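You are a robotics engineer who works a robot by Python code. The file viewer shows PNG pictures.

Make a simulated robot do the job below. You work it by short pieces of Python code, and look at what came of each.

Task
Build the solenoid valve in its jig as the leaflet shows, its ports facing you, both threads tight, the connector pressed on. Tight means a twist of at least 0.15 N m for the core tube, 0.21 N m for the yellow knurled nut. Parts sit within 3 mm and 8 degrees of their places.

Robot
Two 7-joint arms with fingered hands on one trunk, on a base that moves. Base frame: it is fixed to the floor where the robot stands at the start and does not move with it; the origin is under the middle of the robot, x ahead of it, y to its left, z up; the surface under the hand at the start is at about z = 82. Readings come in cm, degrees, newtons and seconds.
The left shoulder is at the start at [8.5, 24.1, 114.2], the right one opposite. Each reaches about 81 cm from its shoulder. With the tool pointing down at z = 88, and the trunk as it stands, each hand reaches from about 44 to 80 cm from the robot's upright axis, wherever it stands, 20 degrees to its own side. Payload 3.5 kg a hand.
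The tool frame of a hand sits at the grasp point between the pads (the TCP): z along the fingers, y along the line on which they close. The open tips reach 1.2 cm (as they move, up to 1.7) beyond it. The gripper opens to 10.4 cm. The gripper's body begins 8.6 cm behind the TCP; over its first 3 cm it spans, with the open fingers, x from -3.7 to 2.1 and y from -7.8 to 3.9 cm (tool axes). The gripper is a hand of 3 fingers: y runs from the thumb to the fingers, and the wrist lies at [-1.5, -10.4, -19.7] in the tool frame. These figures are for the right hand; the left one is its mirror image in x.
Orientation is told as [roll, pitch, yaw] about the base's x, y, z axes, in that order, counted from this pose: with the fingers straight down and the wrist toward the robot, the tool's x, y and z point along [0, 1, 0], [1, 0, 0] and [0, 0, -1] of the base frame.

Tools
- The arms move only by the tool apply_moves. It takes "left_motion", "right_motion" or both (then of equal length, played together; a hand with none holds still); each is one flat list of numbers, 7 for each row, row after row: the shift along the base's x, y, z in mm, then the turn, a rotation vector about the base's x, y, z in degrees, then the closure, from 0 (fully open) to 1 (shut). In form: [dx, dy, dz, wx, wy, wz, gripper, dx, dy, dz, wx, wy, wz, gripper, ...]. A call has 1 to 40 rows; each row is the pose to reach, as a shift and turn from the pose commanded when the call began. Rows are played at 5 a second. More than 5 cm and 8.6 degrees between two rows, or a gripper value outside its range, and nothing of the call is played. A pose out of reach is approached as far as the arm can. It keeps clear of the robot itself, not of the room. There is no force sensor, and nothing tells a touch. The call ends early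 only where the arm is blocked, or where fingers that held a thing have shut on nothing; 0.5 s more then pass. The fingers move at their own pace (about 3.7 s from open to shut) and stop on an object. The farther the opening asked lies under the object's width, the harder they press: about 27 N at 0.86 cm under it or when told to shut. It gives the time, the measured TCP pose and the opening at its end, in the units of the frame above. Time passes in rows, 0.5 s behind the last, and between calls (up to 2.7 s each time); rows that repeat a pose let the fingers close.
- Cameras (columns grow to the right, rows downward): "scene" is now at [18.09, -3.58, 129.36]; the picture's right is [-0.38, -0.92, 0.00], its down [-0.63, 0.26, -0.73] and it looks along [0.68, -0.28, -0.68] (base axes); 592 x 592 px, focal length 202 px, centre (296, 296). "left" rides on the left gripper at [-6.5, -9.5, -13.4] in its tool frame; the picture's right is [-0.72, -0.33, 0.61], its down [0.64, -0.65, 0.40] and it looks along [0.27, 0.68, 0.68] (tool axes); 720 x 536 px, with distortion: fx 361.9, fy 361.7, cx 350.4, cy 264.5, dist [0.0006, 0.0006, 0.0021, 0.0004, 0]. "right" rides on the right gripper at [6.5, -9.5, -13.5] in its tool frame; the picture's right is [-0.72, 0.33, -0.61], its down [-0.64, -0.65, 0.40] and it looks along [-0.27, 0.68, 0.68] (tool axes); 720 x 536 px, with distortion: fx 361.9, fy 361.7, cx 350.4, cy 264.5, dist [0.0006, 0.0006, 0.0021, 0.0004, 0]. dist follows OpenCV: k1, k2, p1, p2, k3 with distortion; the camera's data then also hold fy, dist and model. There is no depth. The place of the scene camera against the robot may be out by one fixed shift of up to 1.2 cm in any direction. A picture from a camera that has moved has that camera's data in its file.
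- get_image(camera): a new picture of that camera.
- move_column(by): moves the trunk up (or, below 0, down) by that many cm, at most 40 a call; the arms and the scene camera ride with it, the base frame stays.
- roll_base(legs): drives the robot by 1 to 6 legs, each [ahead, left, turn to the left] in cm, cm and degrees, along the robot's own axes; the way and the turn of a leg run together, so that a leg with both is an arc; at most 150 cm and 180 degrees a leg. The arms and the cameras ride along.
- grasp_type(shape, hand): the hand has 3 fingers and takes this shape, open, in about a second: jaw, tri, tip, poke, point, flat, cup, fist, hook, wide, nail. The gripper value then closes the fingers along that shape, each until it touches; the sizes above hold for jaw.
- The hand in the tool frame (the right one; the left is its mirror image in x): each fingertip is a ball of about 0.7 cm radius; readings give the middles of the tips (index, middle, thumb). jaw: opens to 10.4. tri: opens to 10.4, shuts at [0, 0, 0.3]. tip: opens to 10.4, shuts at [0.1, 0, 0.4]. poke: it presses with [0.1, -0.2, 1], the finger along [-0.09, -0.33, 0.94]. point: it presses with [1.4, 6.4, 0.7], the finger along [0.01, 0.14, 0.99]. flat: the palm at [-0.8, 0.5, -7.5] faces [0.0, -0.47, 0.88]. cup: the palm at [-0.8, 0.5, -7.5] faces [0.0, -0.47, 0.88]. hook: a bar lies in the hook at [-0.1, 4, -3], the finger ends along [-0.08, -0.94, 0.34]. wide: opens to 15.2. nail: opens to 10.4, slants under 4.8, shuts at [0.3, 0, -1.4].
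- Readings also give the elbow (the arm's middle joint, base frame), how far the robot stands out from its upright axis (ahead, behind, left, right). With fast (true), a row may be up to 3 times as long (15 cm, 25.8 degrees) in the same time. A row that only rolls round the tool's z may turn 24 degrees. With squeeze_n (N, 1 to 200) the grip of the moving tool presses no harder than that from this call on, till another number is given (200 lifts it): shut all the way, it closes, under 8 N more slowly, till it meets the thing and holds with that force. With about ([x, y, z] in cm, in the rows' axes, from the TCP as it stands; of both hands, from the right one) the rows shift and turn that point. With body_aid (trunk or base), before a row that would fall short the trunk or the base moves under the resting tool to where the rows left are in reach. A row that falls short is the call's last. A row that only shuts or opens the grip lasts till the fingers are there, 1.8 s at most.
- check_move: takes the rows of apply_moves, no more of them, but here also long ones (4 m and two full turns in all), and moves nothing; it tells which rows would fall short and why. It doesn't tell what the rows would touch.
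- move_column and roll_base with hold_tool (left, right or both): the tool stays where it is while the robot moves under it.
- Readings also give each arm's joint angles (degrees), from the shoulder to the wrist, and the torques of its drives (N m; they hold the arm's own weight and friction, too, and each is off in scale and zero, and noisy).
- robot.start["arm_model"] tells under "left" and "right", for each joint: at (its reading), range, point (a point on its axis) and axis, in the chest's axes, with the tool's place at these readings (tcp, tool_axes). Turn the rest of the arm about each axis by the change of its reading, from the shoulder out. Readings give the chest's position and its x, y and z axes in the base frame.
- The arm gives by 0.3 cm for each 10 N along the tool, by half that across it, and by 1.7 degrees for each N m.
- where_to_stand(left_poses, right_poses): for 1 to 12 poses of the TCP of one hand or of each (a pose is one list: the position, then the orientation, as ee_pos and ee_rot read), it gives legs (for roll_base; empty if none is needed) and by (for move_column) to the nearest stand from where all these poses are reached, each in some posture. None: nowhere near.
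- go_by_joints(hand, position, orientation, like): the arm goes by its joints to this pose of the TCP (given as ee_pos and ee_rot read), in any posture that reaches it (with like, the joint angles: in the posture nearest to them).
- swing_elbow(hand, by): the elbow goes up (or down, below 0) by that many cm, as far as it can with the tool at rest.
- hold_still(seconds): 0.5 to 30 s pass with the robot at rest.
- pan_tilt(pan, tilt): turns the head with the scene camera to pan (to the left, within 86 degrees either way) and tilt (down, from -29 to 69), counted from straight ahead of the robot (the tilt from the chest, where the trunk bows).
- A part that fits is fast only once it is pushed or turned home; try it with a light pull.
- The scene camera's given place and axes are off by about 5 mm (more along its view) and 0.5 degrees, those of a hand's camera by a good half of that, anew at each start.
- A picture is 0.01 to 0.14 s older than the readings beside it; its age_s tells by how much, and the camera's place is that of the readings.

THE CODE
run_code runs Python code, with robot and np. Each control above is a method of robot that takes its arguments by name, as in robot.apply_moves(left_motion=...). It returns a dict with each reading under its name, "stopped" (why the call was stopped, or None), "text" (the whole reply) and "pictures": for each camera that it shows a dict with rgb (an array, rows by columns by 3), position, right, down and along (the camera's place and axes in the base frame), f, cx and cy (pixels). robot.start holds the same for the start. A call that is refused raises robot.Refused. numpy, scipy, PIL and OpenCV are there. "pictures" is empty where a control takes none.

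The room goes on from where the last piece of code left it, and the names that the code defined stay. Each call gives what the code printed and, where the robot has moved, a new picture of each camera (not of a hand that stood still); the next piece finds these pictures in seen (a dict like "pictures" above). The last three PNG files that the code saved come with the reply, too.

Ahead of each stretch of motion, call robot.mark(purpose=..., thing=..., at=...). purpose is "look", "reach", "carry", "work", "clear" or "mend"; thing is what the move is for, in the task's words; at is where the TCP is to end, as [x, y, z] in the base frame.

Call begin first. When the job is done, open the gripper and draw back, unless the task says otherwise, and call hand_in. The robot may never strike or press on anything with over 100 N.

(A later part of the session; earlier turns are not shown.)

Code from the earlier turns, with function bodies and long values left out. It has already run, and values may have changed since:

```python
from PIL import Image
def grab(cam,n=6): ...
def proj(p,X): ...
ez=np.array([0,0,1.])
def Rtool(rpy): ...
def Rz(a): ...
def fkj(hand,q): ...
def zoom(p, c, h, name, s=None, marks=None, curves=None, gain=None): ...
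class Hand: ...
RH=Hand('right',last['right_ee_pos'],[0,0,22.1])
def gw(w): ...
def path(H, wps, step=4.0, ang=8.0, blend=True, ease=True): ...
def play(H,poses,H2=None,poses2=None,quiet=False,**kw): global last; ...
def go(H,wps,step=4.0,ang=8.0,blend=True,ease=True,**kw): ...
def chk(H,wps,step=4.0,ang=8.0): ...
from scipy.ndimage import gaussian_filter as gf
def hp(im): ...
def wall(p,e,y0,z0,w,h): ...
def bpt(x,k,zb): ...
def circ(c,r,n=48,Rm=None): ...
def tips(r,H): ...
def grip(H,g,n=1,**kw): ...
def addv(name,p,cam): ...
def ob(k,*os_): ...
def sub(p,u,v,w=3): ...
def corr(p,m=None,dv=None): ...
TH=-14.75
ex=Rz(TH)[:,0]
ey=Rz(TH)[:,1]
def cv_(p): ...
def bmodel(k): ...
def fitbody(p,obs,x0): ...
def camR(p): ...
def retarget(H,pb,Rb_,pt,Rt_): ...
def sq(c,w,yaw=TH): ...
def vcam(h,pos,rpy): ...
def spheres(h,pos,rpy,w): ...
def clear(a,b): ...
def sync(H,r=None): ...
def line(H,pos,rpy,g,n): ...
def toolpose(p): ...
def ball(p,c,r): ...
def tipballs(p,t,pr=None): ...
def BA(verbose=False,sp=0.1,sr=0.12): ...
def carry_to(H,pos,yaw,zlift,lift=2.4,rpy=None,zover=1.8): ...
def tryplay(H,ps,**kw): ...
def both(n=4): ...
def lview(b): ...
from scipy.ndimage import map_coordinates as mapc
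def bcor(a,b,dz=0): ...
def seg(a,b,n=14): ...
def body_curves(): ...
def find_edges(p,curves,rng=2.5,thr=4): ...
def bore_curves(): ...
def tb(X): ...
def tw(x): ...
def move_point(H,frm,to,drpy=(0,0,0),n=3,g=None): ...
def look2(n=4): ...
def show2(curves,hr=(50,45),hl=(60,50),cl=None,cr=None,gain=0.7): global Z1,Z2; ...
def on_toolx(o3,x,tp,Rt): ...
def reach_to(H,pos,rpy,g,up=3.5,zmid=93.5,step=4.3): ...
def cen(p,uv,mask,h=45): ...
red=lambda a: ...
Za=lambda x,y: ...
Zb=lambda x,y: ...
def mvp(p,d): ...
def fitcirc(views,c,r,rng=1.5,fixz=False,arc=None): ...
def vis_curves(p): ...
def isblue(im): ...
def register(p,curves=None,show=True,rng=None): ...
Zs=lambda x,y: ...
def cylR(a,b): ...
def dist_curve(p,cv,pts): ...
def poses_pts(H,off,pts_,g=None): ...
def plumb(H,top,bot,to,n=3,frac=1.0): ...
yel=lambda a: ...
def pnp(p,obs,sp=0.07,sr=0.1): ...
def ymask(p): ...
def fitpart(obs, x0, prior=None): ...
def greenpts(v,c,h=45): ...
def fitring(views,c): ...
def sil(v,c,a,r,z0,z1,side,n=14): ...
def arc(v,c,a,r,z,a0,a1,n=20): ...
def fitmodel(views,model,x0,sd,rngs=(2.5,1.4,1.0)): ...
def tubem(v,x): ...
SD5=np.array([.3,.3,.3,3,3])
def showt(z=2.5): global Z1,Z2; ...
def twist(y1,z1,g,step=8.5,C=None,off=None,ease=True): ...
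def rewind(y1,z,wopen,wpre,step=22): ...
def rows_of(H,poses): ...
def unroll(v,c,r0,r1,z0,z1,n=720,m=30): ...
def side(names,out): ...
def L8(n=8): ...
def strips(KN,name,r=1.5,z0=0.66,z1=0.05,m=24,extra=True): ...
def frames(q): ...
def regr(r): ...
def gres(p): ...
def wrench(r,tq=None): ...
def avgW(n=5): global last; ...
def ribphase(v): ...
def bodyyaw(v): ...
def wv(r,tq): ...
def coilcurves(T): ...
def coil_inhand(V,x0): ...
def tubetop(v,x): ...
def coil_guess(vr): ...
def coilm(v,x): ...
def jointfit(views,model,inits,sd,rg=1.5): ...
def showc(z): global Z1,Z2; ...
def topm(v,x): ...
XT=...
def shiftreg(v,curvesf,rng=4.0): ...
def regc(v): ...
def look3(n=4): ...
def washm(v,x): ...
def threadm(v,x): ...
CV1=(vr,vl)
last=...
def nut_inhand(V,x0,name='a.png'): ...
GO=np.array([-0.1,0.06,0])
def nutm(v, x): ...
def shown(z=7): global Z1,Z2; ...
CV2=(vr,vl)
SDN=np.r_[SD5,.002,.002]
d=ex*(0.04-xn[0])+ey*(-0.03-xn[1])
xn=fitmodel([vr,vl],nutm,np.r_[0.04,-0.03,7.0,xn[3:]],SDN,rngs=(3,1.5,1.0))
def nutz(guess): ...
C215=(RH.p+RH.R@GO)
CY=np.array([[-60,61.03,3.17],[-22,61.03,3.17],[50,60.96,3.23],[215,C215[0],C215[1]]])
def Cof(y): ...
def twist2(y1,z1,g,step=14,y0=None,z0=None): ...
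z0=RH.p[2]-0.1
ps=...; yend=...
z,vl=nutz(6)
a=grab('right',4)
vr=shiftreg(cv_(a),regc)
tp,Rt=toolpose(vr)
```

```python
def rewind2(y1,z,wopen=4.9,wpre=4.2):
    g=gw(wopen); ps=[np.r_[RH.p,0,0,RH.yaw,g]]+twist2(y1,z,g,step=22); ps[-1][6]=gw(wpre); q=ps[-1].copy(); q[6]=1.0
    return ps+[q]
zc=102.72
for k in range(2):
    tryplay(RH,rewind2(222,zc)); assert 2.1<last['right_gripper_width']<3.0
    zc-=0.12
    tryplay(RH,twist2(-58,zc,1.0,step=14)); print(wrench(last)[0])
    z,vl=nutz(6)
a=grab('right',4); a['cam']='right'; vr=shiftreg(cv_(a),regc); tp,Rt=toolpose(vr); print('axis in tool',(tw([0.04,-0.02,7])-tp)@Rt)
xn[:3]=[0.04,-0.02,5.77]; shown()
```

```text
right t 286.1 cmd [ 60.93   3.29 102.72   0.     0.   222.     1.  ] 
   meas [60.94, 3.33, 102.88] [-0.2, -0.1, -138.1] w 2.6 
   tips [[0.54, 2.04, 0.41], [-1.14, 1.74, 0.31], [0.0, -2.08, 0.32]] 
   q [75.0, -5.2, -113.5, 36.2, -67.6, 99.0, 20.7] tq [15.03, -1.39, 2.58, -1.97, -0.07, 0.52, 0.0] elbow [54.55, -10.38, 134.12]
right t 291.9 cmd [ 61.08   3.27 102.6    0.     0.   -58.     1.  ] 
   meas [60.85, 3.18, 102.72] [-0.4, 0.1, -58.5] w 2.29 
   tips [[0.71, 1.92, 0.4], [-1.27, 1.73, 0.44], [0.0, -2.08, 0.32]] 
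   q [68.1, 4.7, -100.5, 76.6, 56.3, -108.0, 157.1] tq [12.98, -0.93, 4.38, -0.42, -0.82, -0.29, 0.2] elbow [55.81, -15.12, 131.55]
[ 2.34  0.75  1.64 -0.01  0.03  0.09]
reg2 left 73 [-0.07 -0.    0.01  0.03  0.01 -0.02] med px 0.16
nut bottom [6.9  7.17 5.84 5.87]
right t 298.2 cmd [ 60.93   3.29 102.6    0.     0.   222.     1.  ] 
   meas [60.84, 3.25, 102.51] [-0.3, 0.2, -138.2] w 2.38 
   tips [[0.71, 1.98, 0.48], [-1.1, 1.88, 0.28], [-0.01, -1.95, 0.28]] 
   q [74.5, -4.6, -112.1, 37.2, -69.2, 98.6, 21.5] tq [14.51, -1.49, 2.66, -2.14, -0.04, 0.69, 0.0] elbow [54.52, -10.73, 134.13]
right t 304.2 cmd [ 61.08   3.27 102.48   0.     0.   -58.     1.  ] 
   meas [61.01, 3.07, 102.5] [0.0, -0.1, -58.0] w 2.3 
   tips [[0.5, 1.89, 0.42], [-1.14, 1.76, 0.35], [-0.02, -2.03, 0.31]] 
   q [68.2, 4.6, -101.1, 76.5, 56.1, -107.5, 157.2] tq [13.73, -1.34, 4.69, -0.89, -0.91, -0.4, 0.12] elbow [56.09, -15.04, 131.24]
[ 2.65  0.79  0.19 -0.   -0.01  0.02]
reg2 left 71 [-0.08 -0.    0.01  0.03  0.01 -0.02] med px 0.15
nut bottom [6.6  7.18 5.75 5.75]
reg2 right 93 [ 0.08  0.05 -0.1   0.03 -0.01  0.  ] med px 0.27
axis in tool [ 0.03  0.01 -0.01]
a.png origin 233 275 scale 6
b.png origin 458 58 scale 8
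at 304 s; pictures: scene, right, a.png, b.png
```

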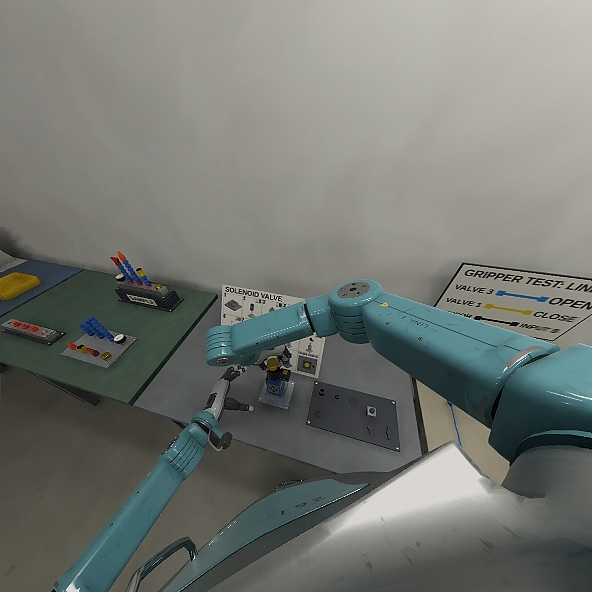

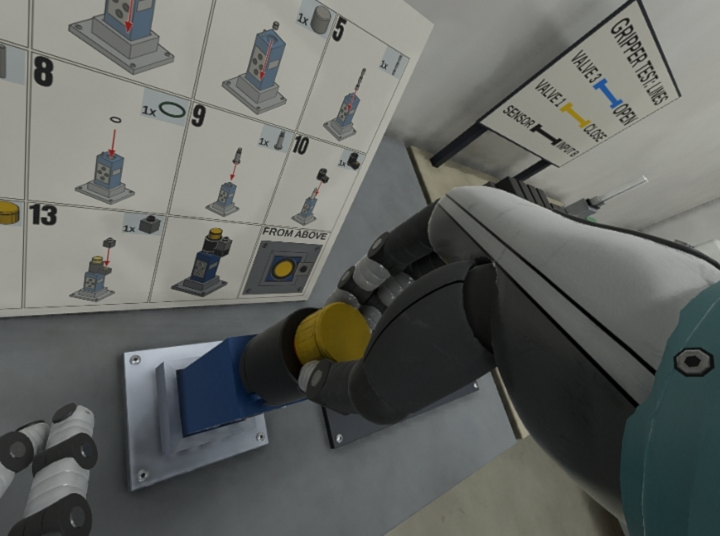

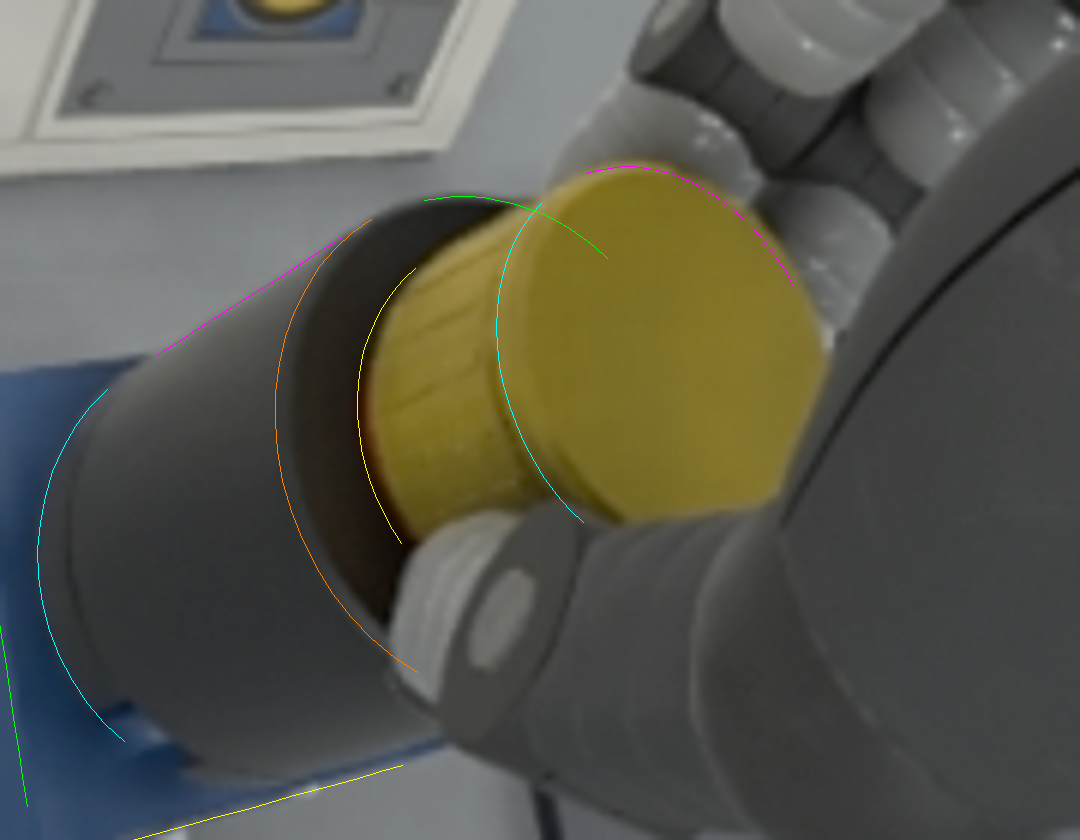

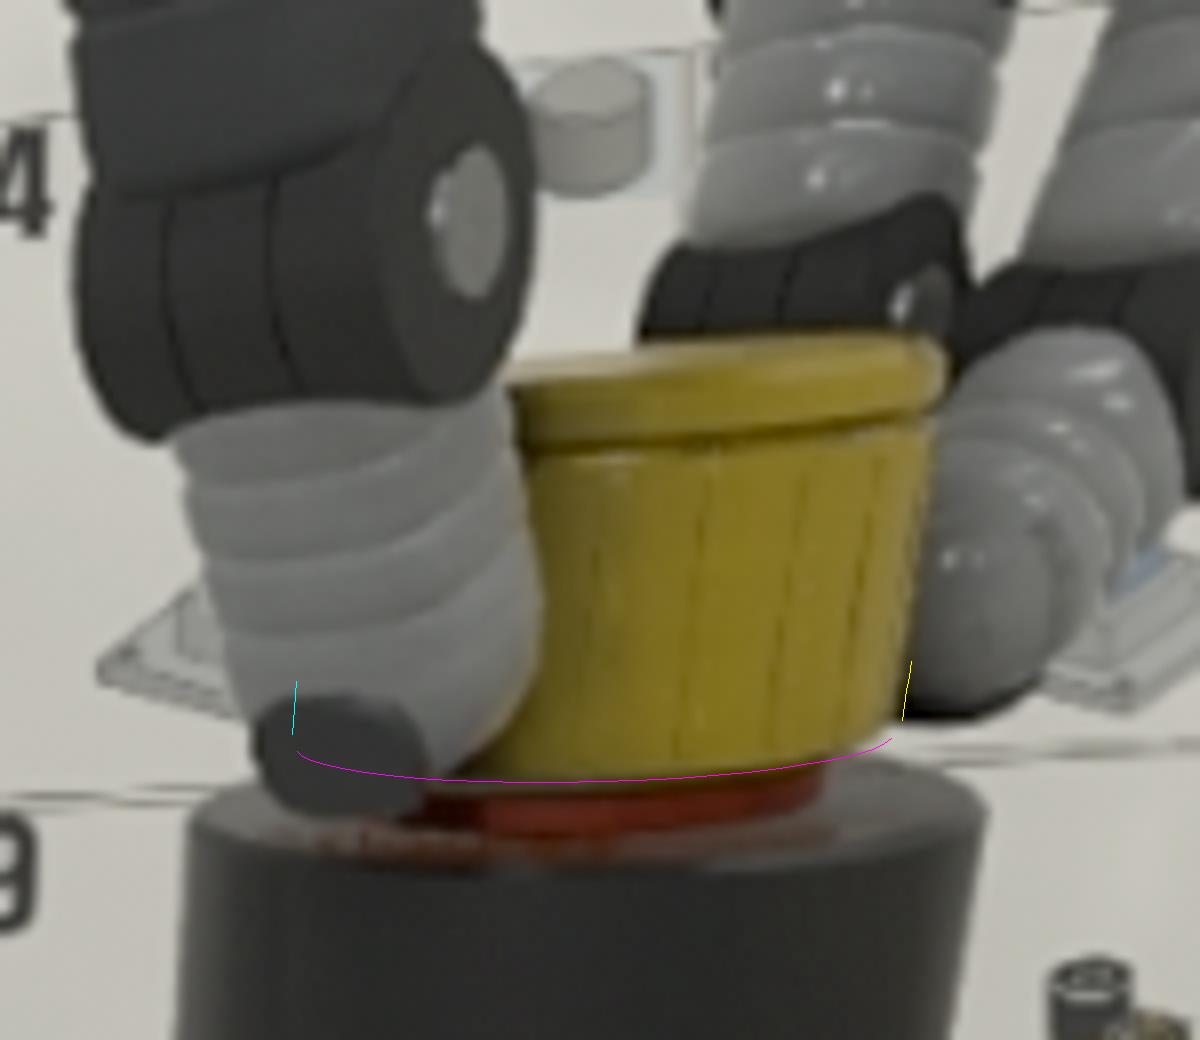

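```python
def L8n(n=8):
    b=grab('left',n); b['cam']='left'; return shiftreg(lview(b),regc)
def nstrips(K,name):
    rows=[]
    for k,v in K:
        u=unroll(v,tw([0.04,-0.02,0]),1.62,1.62,7.2,5.75,n=1440,m=60)[:,(155-75)*4:(155+75)*4][...,:2].mean(2); u=u-gf(u,(0,14)); rows+=[u,np.full((3,u.shape[1]),-50.)]
    a=np.clip(np.vstack(rows)*12+150,0,255); Image.fromarray(a.astype(np.uint8)).resize((a.shape[1]*2,a.shape[0]*2),Image.BICUBIC).save(name)
tryplay(RH,rewind2(222,102.62)); assert 2.1<last['right_gripper_width']<3.0
NK=[('s4',L8n())]
tryplay(RH,twist2(-58,102.5,1.0,step=14)); print(wrench(last)[0])
z,vl=nutz(6); NK.append(('e4',L8n()))
a=grab('right',4); a['cam']='right'; vr=shiftreg(cv_(a),regc); tp,Rt=toolpose(vr); print('axis in tool',(tw([0.04,-0.02,7])-tp)@Rt)
xn[:3]=[0.04,-0.02,5.64]; nstrips(NK,'c.png')
Z2=zoom(vl,tw([0,-1,4]),(120,100),'b.png',s=5,gain=0.7)
```

```text
right t 310.6 cmd [ 60.93   3.29 102.62   0.     0.   222.     1.  ] 
   meas [60.93, 3.27, 102.85] [-0.4, 0.0, -137.9] w 2.57 
   tips [[0.62, 2.07, 0.43], [-1.1, 1.57, 0.44], [-0.05, -2.2, 0.28]] 
   q [74.6, -4.5, -112.1, 37.3, -69.1, 98.8, 21.3] tq [15.01, -1.88, 2.9, -2.21, 0.08, 0.65, 0.02] elbow [54.48, -10.59, 134.19]
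reg2 left 79 [-0.06  0.02  0.    0.05 -0.   -0.02] med px 0.16
right t 316.5 cmd [ 61.08   3.27 102.5    0.     0.   -58.     1.  ] 
   meas [61.0, 3.12, 102.62] [-0.4, 0.0, -58.2] w 2.44 
   tips [[0.64, 1.95, 0.32], [-1.11, 1.72, 0.36], [-0.26, -2.13, 0.36]] 
   q [65.8, 4.9, -97.6, 76.2, 52.7, -109.5, 155.4] tq [14.32, -1.7, 5.08, 0.3, -0.78, 0.0, 0.24] elbow [55.6, -15.48, 130.37]
[ 2.82 -1.01 -0.25  0.03  0.01  0.15]
reg2 left 68 [-0.08 -0.02  0.01  0.02  0.01 -0.02] med px 0.17
nut bottom [6.29 5.73 5.68 5.68]
reg2 left 67 [-0.08 -0.02  0.01  0.02  0.   -0.02] med px 0.16
reg2 right 87 [-0.02  0.1  -0.    0.04  0.05 -0.02] med px 0.35
axis in tool [-0.01  0.01  0.09]
b.png origin 428 86 scale 5
at 317 s; pictures: scene, c.png, b.png
```

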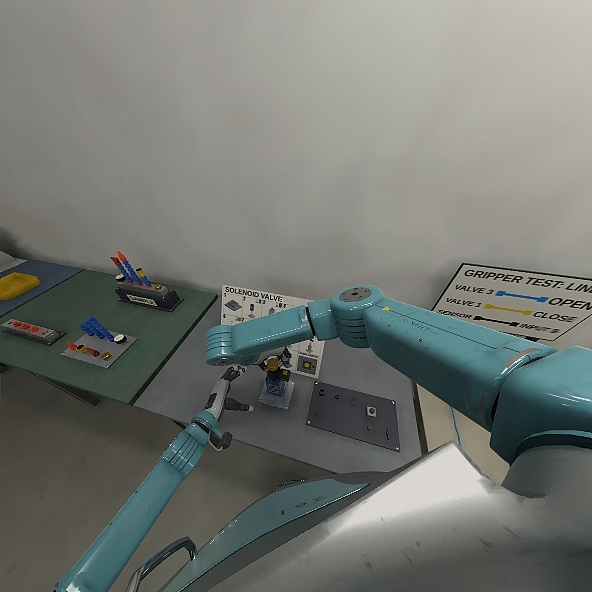

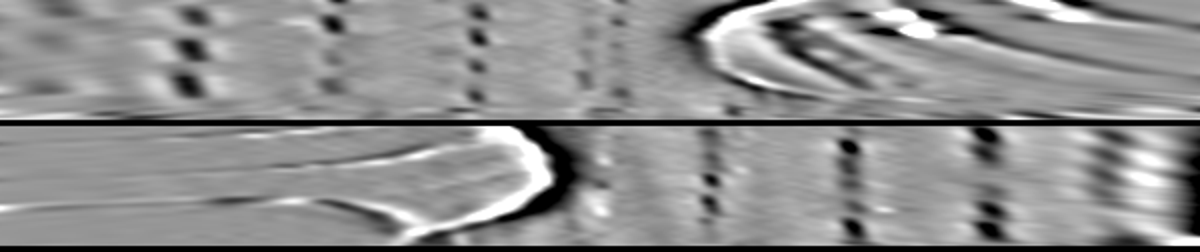

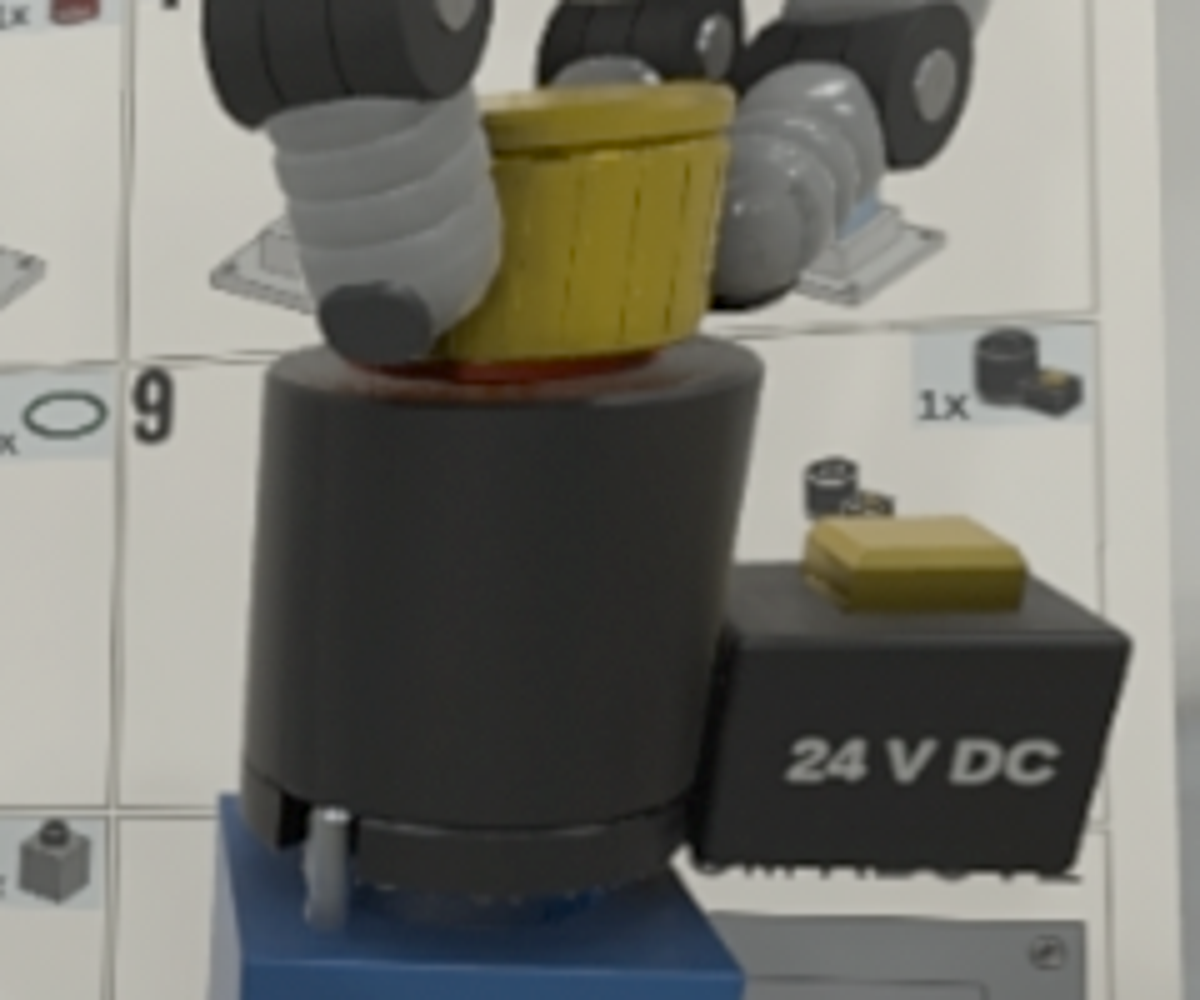

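```python
def seg(a,b,n=10,m=0.12): return np.asarray(a)+(np.asarray(b)-np.asarray(a))*np.linspace(m,1-m,n)[:,None]
def tabm(v,x):  # ang, half width, r0, r1, ztop, zbot, brass radial centre, brass half, brass z (below chamfer)
    an,hw,r0,r1,zt,zb,bc,bh,bz=x[:9]; O=tw([XT[0],XT[1],0]); R_=Rz(TH+an); P=lambda a,r,z:O+R_@np.array([a,-r,z])
    near=-1 if (v['position']-O)@R_[:,0]<0 else 1
    cs=[seg(P(near*hw,r0,zb),P(near*hw,r1,zb)),seg(P(near*hw,r0,zt),P(near*hw,r1,zt)),seg(P(near*hw,r1,zb),P(near*hw,r1,zt)),seg(P(-hw,r1,zt),P(hw,r1,zt))]
    if v['cam']=='right': cs+=[seg(P(-near*hw,r0,zt),P(-near*hw,r1,zt)),seg(P(-near*bh,bc-bh,bz),P(-near*bh,bc+bh,bz),6),seg(P(-bh,bc-bh,bz),P(bh,bc-bh,bz),6),seg(P(-bh,bc+bh,bz),P(bh,bc+bh,bz),6)]
    cs+=[seg(P(near*bh,bc-bh,bz),P(near*bh,bc+bh,bz),6)]
    if v['cam']=='left': cs+=[seg(P(near*bh,bc-bh,zt),P(near*bh,bc+bh,zt),6),seg(P(near*bh,bc+bh,zt),P(near*bh,bc+bh,bz),3,0.3),seg(P(near*bh,bc-bh,zt),P(near*bh,bc-bh,bz),3,.3)]
    return cs
T0=np.array([0,1.35,2.15,5.2,2.9,0.7,3.9,0.7,3.3])
Z1=zoom(CV1[0],tw([0,-3.7,2.5]),(55,55),'a.png',s=9,gain=0.6,curves=tabm(CV1[0],T0))
Z2=zoom(CV1[1],tw([0,-3.7,2.5]),(65,55),'b.png',s=9,gain=0.6,curves=tabm(CV1[1],T0))
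Z3=zoom(CV2[0],tw([0,-3.7,2.5]),(55,55),'c.png',s=9,gain=0.6,curves=tabm(CV2[0],T0))
```

```text
a.png origin 189 379 scale 9
b.png origin 541 159 scale 9
c.png origin 214 257 scale 9
at 317 s; pictures: a.png, b.png, c.png
```

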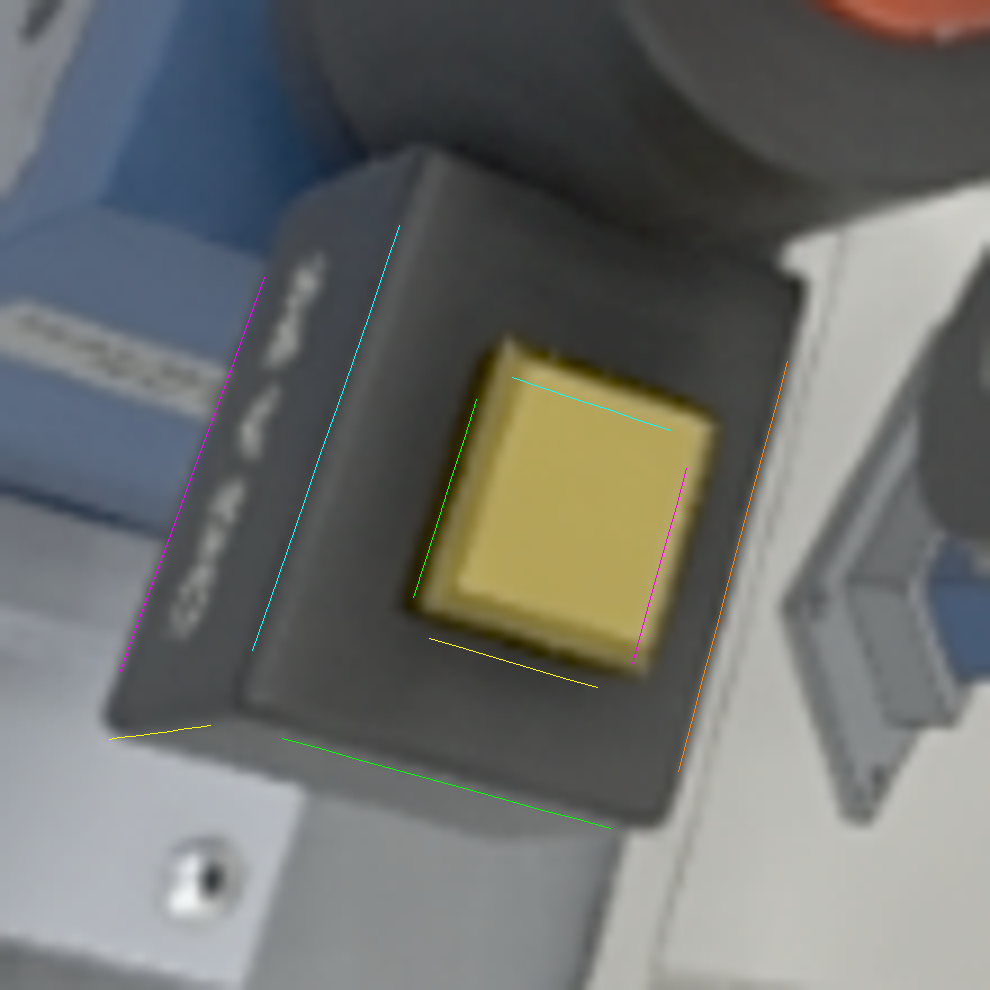

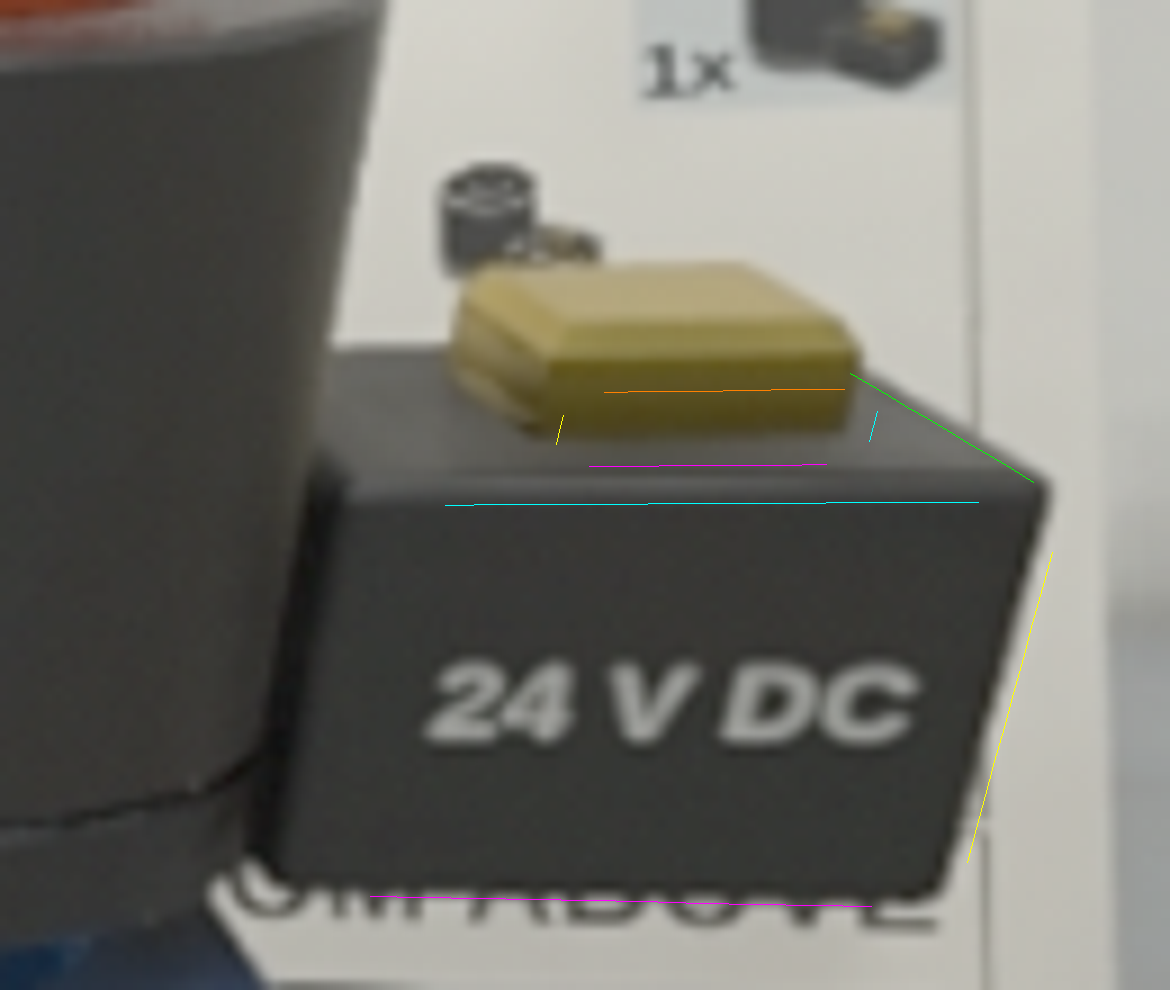

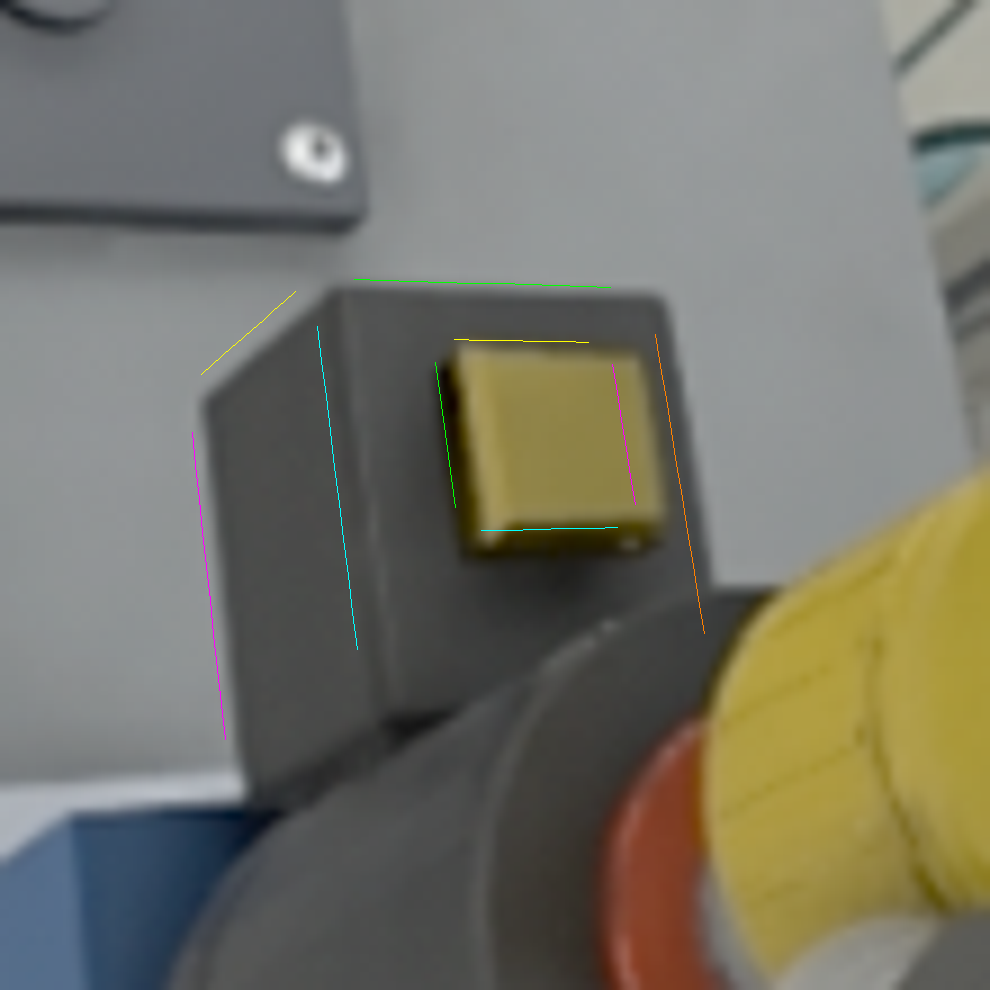

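```python
T0=np.array([-0.5,1.3,2.15,5.12,3.04,0.7,3.8,0.72,3.46])
TB=fitmodel([CV1[0],CV1[1],CV2[0]],tabm,T0,np.array([3,.1,.001,.1,.1,.1,.1,.1,.1]),rngs=(2,1.3,1.0))
def tabang(views,a0):
    best=None
    f=lambda v,x:tabm(v,np.r_[x[0],TB[1:]])
    return fitmodel(views,f,np.array([a0]),np.array([5.]),rngs=(2.5,1.5,1.0))[0]
print(tabang([CV1[1]],0),tabang([NK[0][1]],0)); an=tabang([NK[1][1]],-3)
Z2=zoom(NK[1][1],tw([0,-3.7,2.5]),(65,55),'b.png',s=9,gain=0.6,curves=tabm(NK[1][1],np.r_[an,TB[1:]]))
Z1=zoom(CV1[0],tw([0,-3.7,2.5]),(55,55),'a.png',s=9,gain=0.6,curves=tabm(CV1[0],TB))
zoom(CV1[1],tw([-1.38,1.38,1]),(22,22),'/tmp/t0.jpg',s=14,gain=0.5); zoom(NK[1][1],tw([-1.38,1.38,1]),(22,22),'/tmp/t1.jpg',s=14,gain=0.5); side(['/tmp/t0.jpg','/tmp/t1.jpg'],'c.png')
bodyyaw(CV1[1]); bodyyaw(NK[1][1])
```

```text
fit [-0.85  1.33  2.15  5.09  3.06  0.72  3.81  0.68  3.49] n [52, 53, 73] sd [0.05 0.   0.   0.01 0.01 0.01 0.   0.   0.01] med 0.7
fit [-1.04] n [50] sd [0.15] med 0.85
fit [-1.92] n [35] sd [0.17] med 0.57
-1.044697502231349 -1.9185579780727935
fit [-2.3] n [37] sd [0.17] med 0.64
b.png origin 539 160 scale 9
a.png origin 189 379 scale 9
/tmp/t0.jpg origin 474 230 scale 14
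/tmp/t1.jpg origin 472 230 scale 14
fit [ 0.05 -0.04 -0.04 -0.66] n [56] sd [0.02 0.01 0.01 0.1 ] med 0.41
fit [ 0.04 -0.02 -0.03  0.01] n [56] sd [0.02 0.01 0.01 0.1 ] med 0.42
at 317 s; pictures: b.png, a.png, c.png
```

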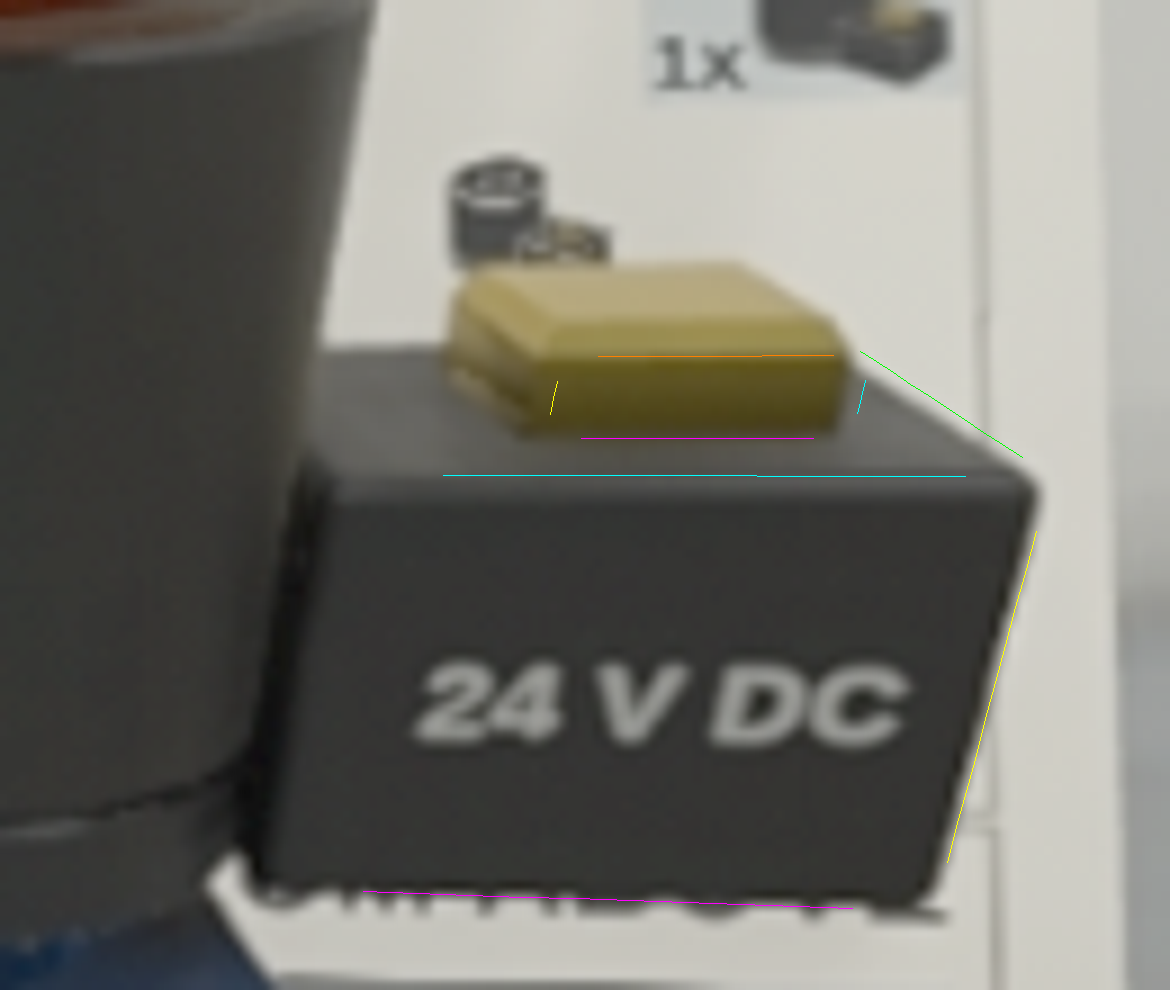

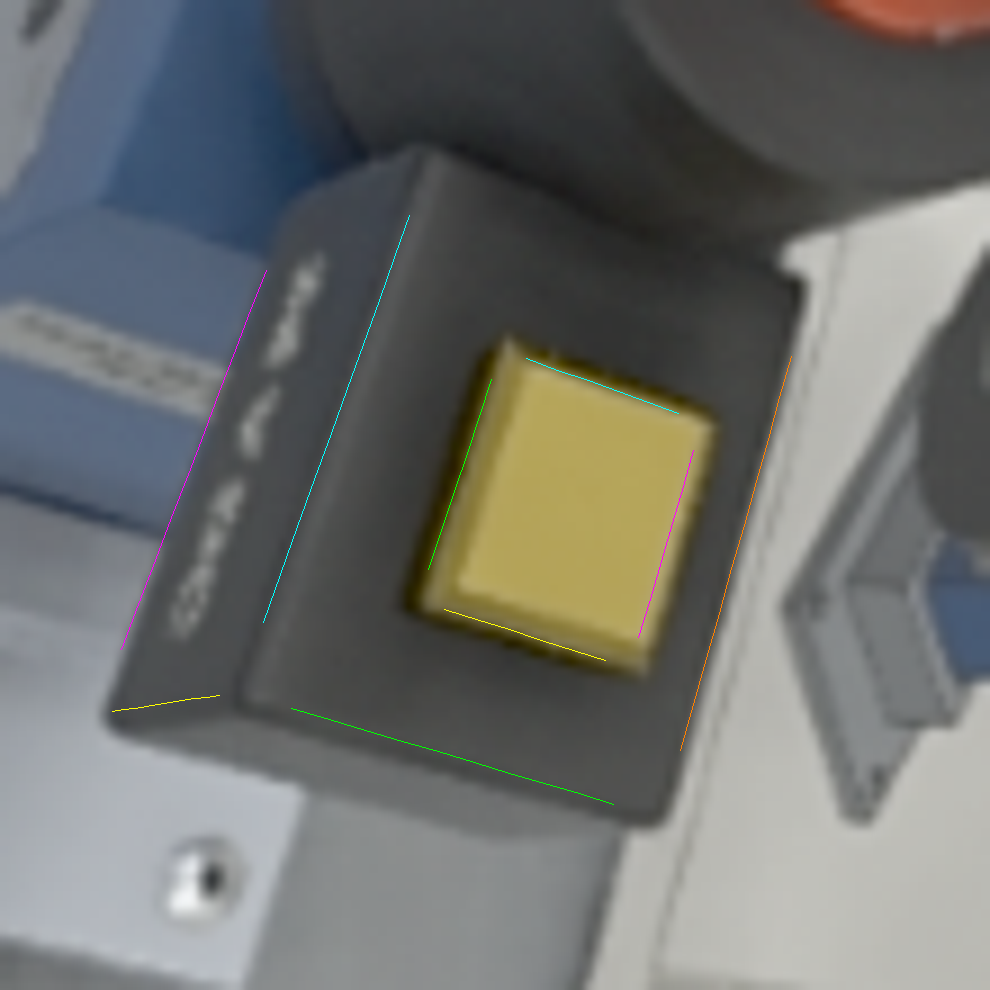

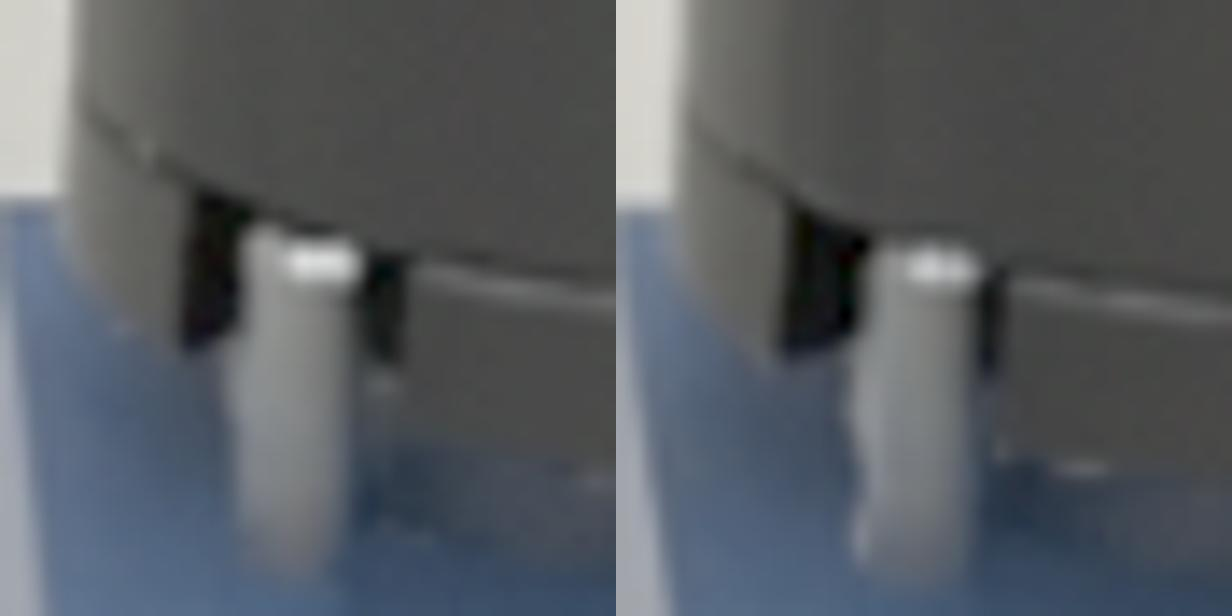

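```python
g=gw(4.9); GU=np.array([0.12,0.03,0])
ps=[np.r_[RH.p,0,0,RH.yaw,g]]+twist2(4,102.7,g,step=22)
t=Cof(30)-Rtool([0,0,30])@GU; t[2]=102.75
a=ps[-1]; b=np.r_[t,30,0,30,g]
ps+=[a+(b-a)*u for u in np.arange(1,6)/5]; ps[-1][6]=gw(4.2)
tryplay(RH,ps); print('free',wv(last,last['right_joint torques']))
vr,vl=look3(); tp,Rt=toolpose(vr); at=(tw([0.04,-0.02,0])-tp)@Rtool([0,0,30]); print('axis in yaw frame',at)
NK.append(('open',L8n()))
Z2=zoom(vl,tw([0,0,7]),(90,65),'b.png',s=6,gain=0.7)
Z1=zoom(vr,tw([0,0,5]),(100,80),'a.png',s=5,gain=0.7,curves=regc(vr)+nutm(vr,xn))
```

```text
right t 320.1 cmd [ 61.01   3.09 102.75  30.     0.    30.     0.6 ] 
   meas [61.0, 3.04, 102.79] [29.8, 0.2, 30.1] w 4.26 
   tips [[0.59, 2.7, 0.35], [-1.11, 2.9, 0.39], [0.01, -2.64, 0.27]] 
   q [73.2, 42.8, -117.3, 106.7, 6.6, -28.9, 120.7] tq [10.75, 1.19, 5.11, 0.36, -0.3, 0.27, 0.06] elbow [57.67, -34.85, 134.92]
free [-0.21 -0.39  0.57  0.02  0.03 -0.09]
reg2 right 42 [-0.02 -0.13 -0.07 -0.07  0.03 -0.02] med px 0.25
reg2 left 75 [-0.07  0.01  0.01  0.07 -0.01 -0.01] med px 0.2
axis in yaw frame [0.21 0.07 7.21]
reg2 left 75 [-0.07  0.01  0.01  0.07 -0.01 -0.01] med px 0.19
b.png origin 444 57 scale 6
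a.png origin 225 279 scale 5
at 320 s; pictures: scene, right, b.png, a.png
```

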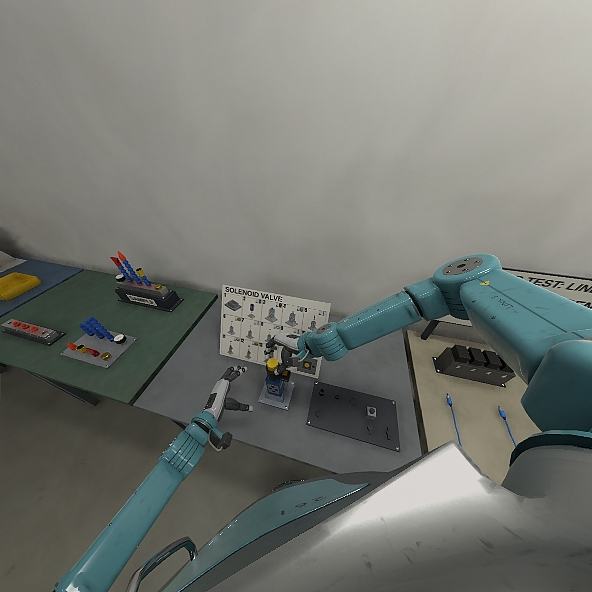

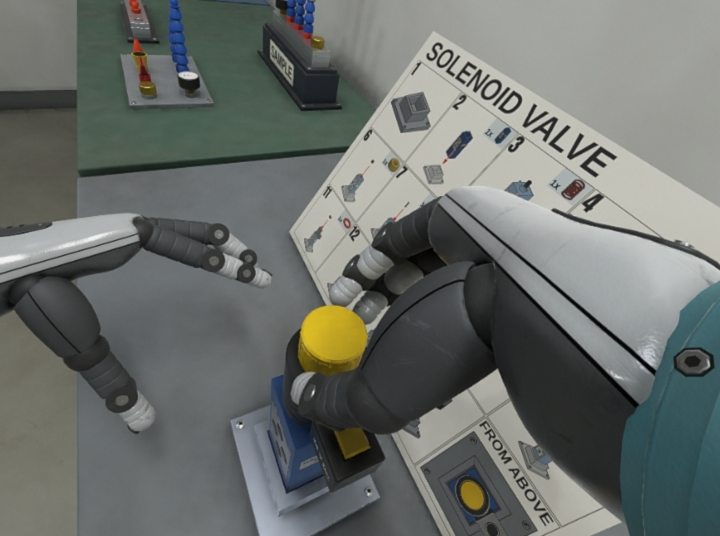

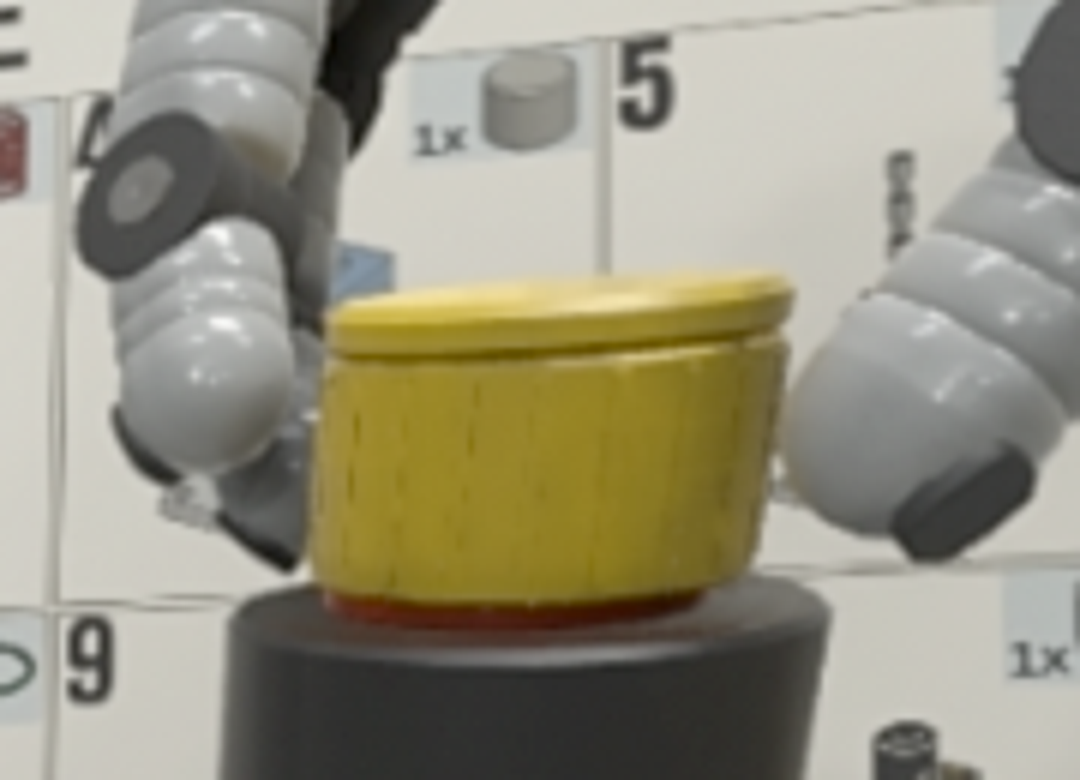

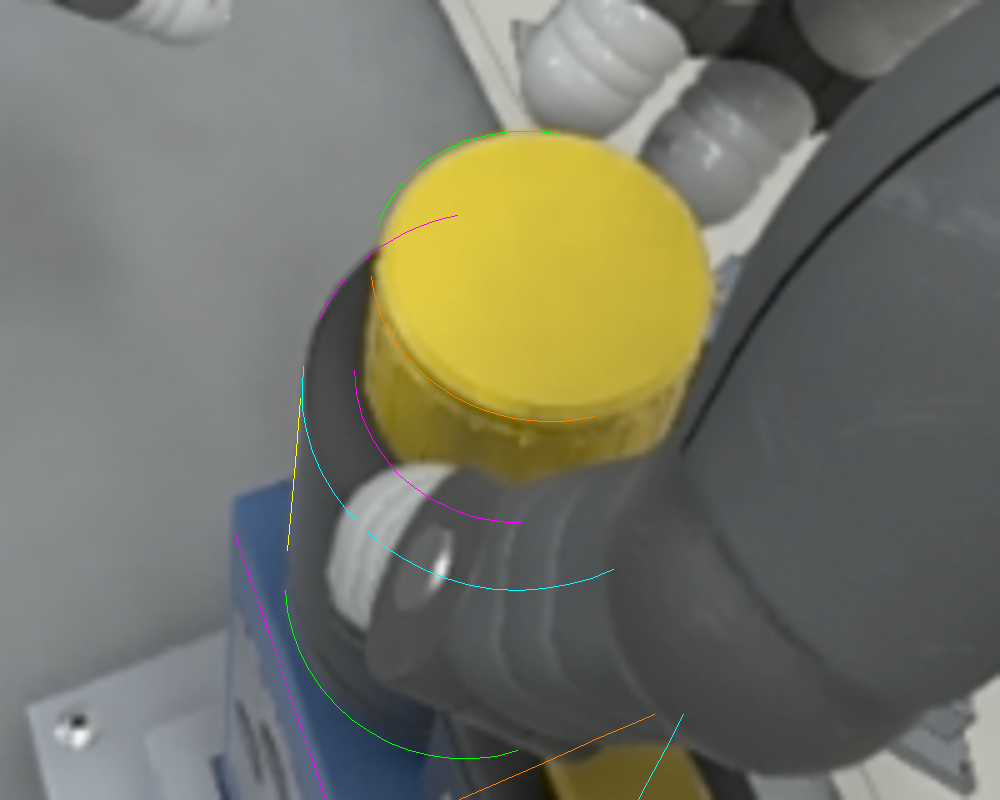

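```python
t=RH.p+Rtool([0,0,30])@np.array([0.05,0.06,0])+ez*0.13; C5=t+Rtool([0,0,30])@GU
def lean(y,g=1.0): return np.r_[C5-Rtool([0,0,y])@GU,30,0,y,g]
tryplay(RH,[lean(30,gw(3.7)),lean(30),lean(22),lean(14)],squeeze_n=25); print('load',wv(last,last['right_joint torques']))
NK.append((14,L8n())); nstrips(NK,'c.png'); print(tabang([NK[-1][1]],-2.5))
Z2=zoom(NK[-1][1],tw([0,-1,4]),(120,100),'b.png',s=4,gain=0.7)
```

```text
right t 322.2 cmd [ 61.01   3.16 102.88  30.     0.    14.     1.  ] 
   meas [60.85, 3.08, 102.98] [29.7, 0.2, 14.3] w 2.58 
   tips [[0.49, 1.91, 0.29], [-1.15, 1.8, 0.43], [-0.21, -1.98, 0.14]] 
   q [66.6, 41.8, -111.2, 112.0, 3.8, -48.5, 130.1] tq [11.41, 0.93, 5.25, 0.21, -0.81, -0.15, 0.07] elbow [57.04, -34.62, 132.7]
load [ 2.08  1.55 -0.88  0.01 -0.01 -0.09]
reg2 left 74 [-0.08  0.01  0.01  0.06 -0.01 -0.01] med px 0.19
fit [-3.12] n [36] sd [0.15] med 0.39
-3.1219881854289513
b.png origin 429 86 scale 4
at 322 s; pictures: scene, right, c.png, b.png
```

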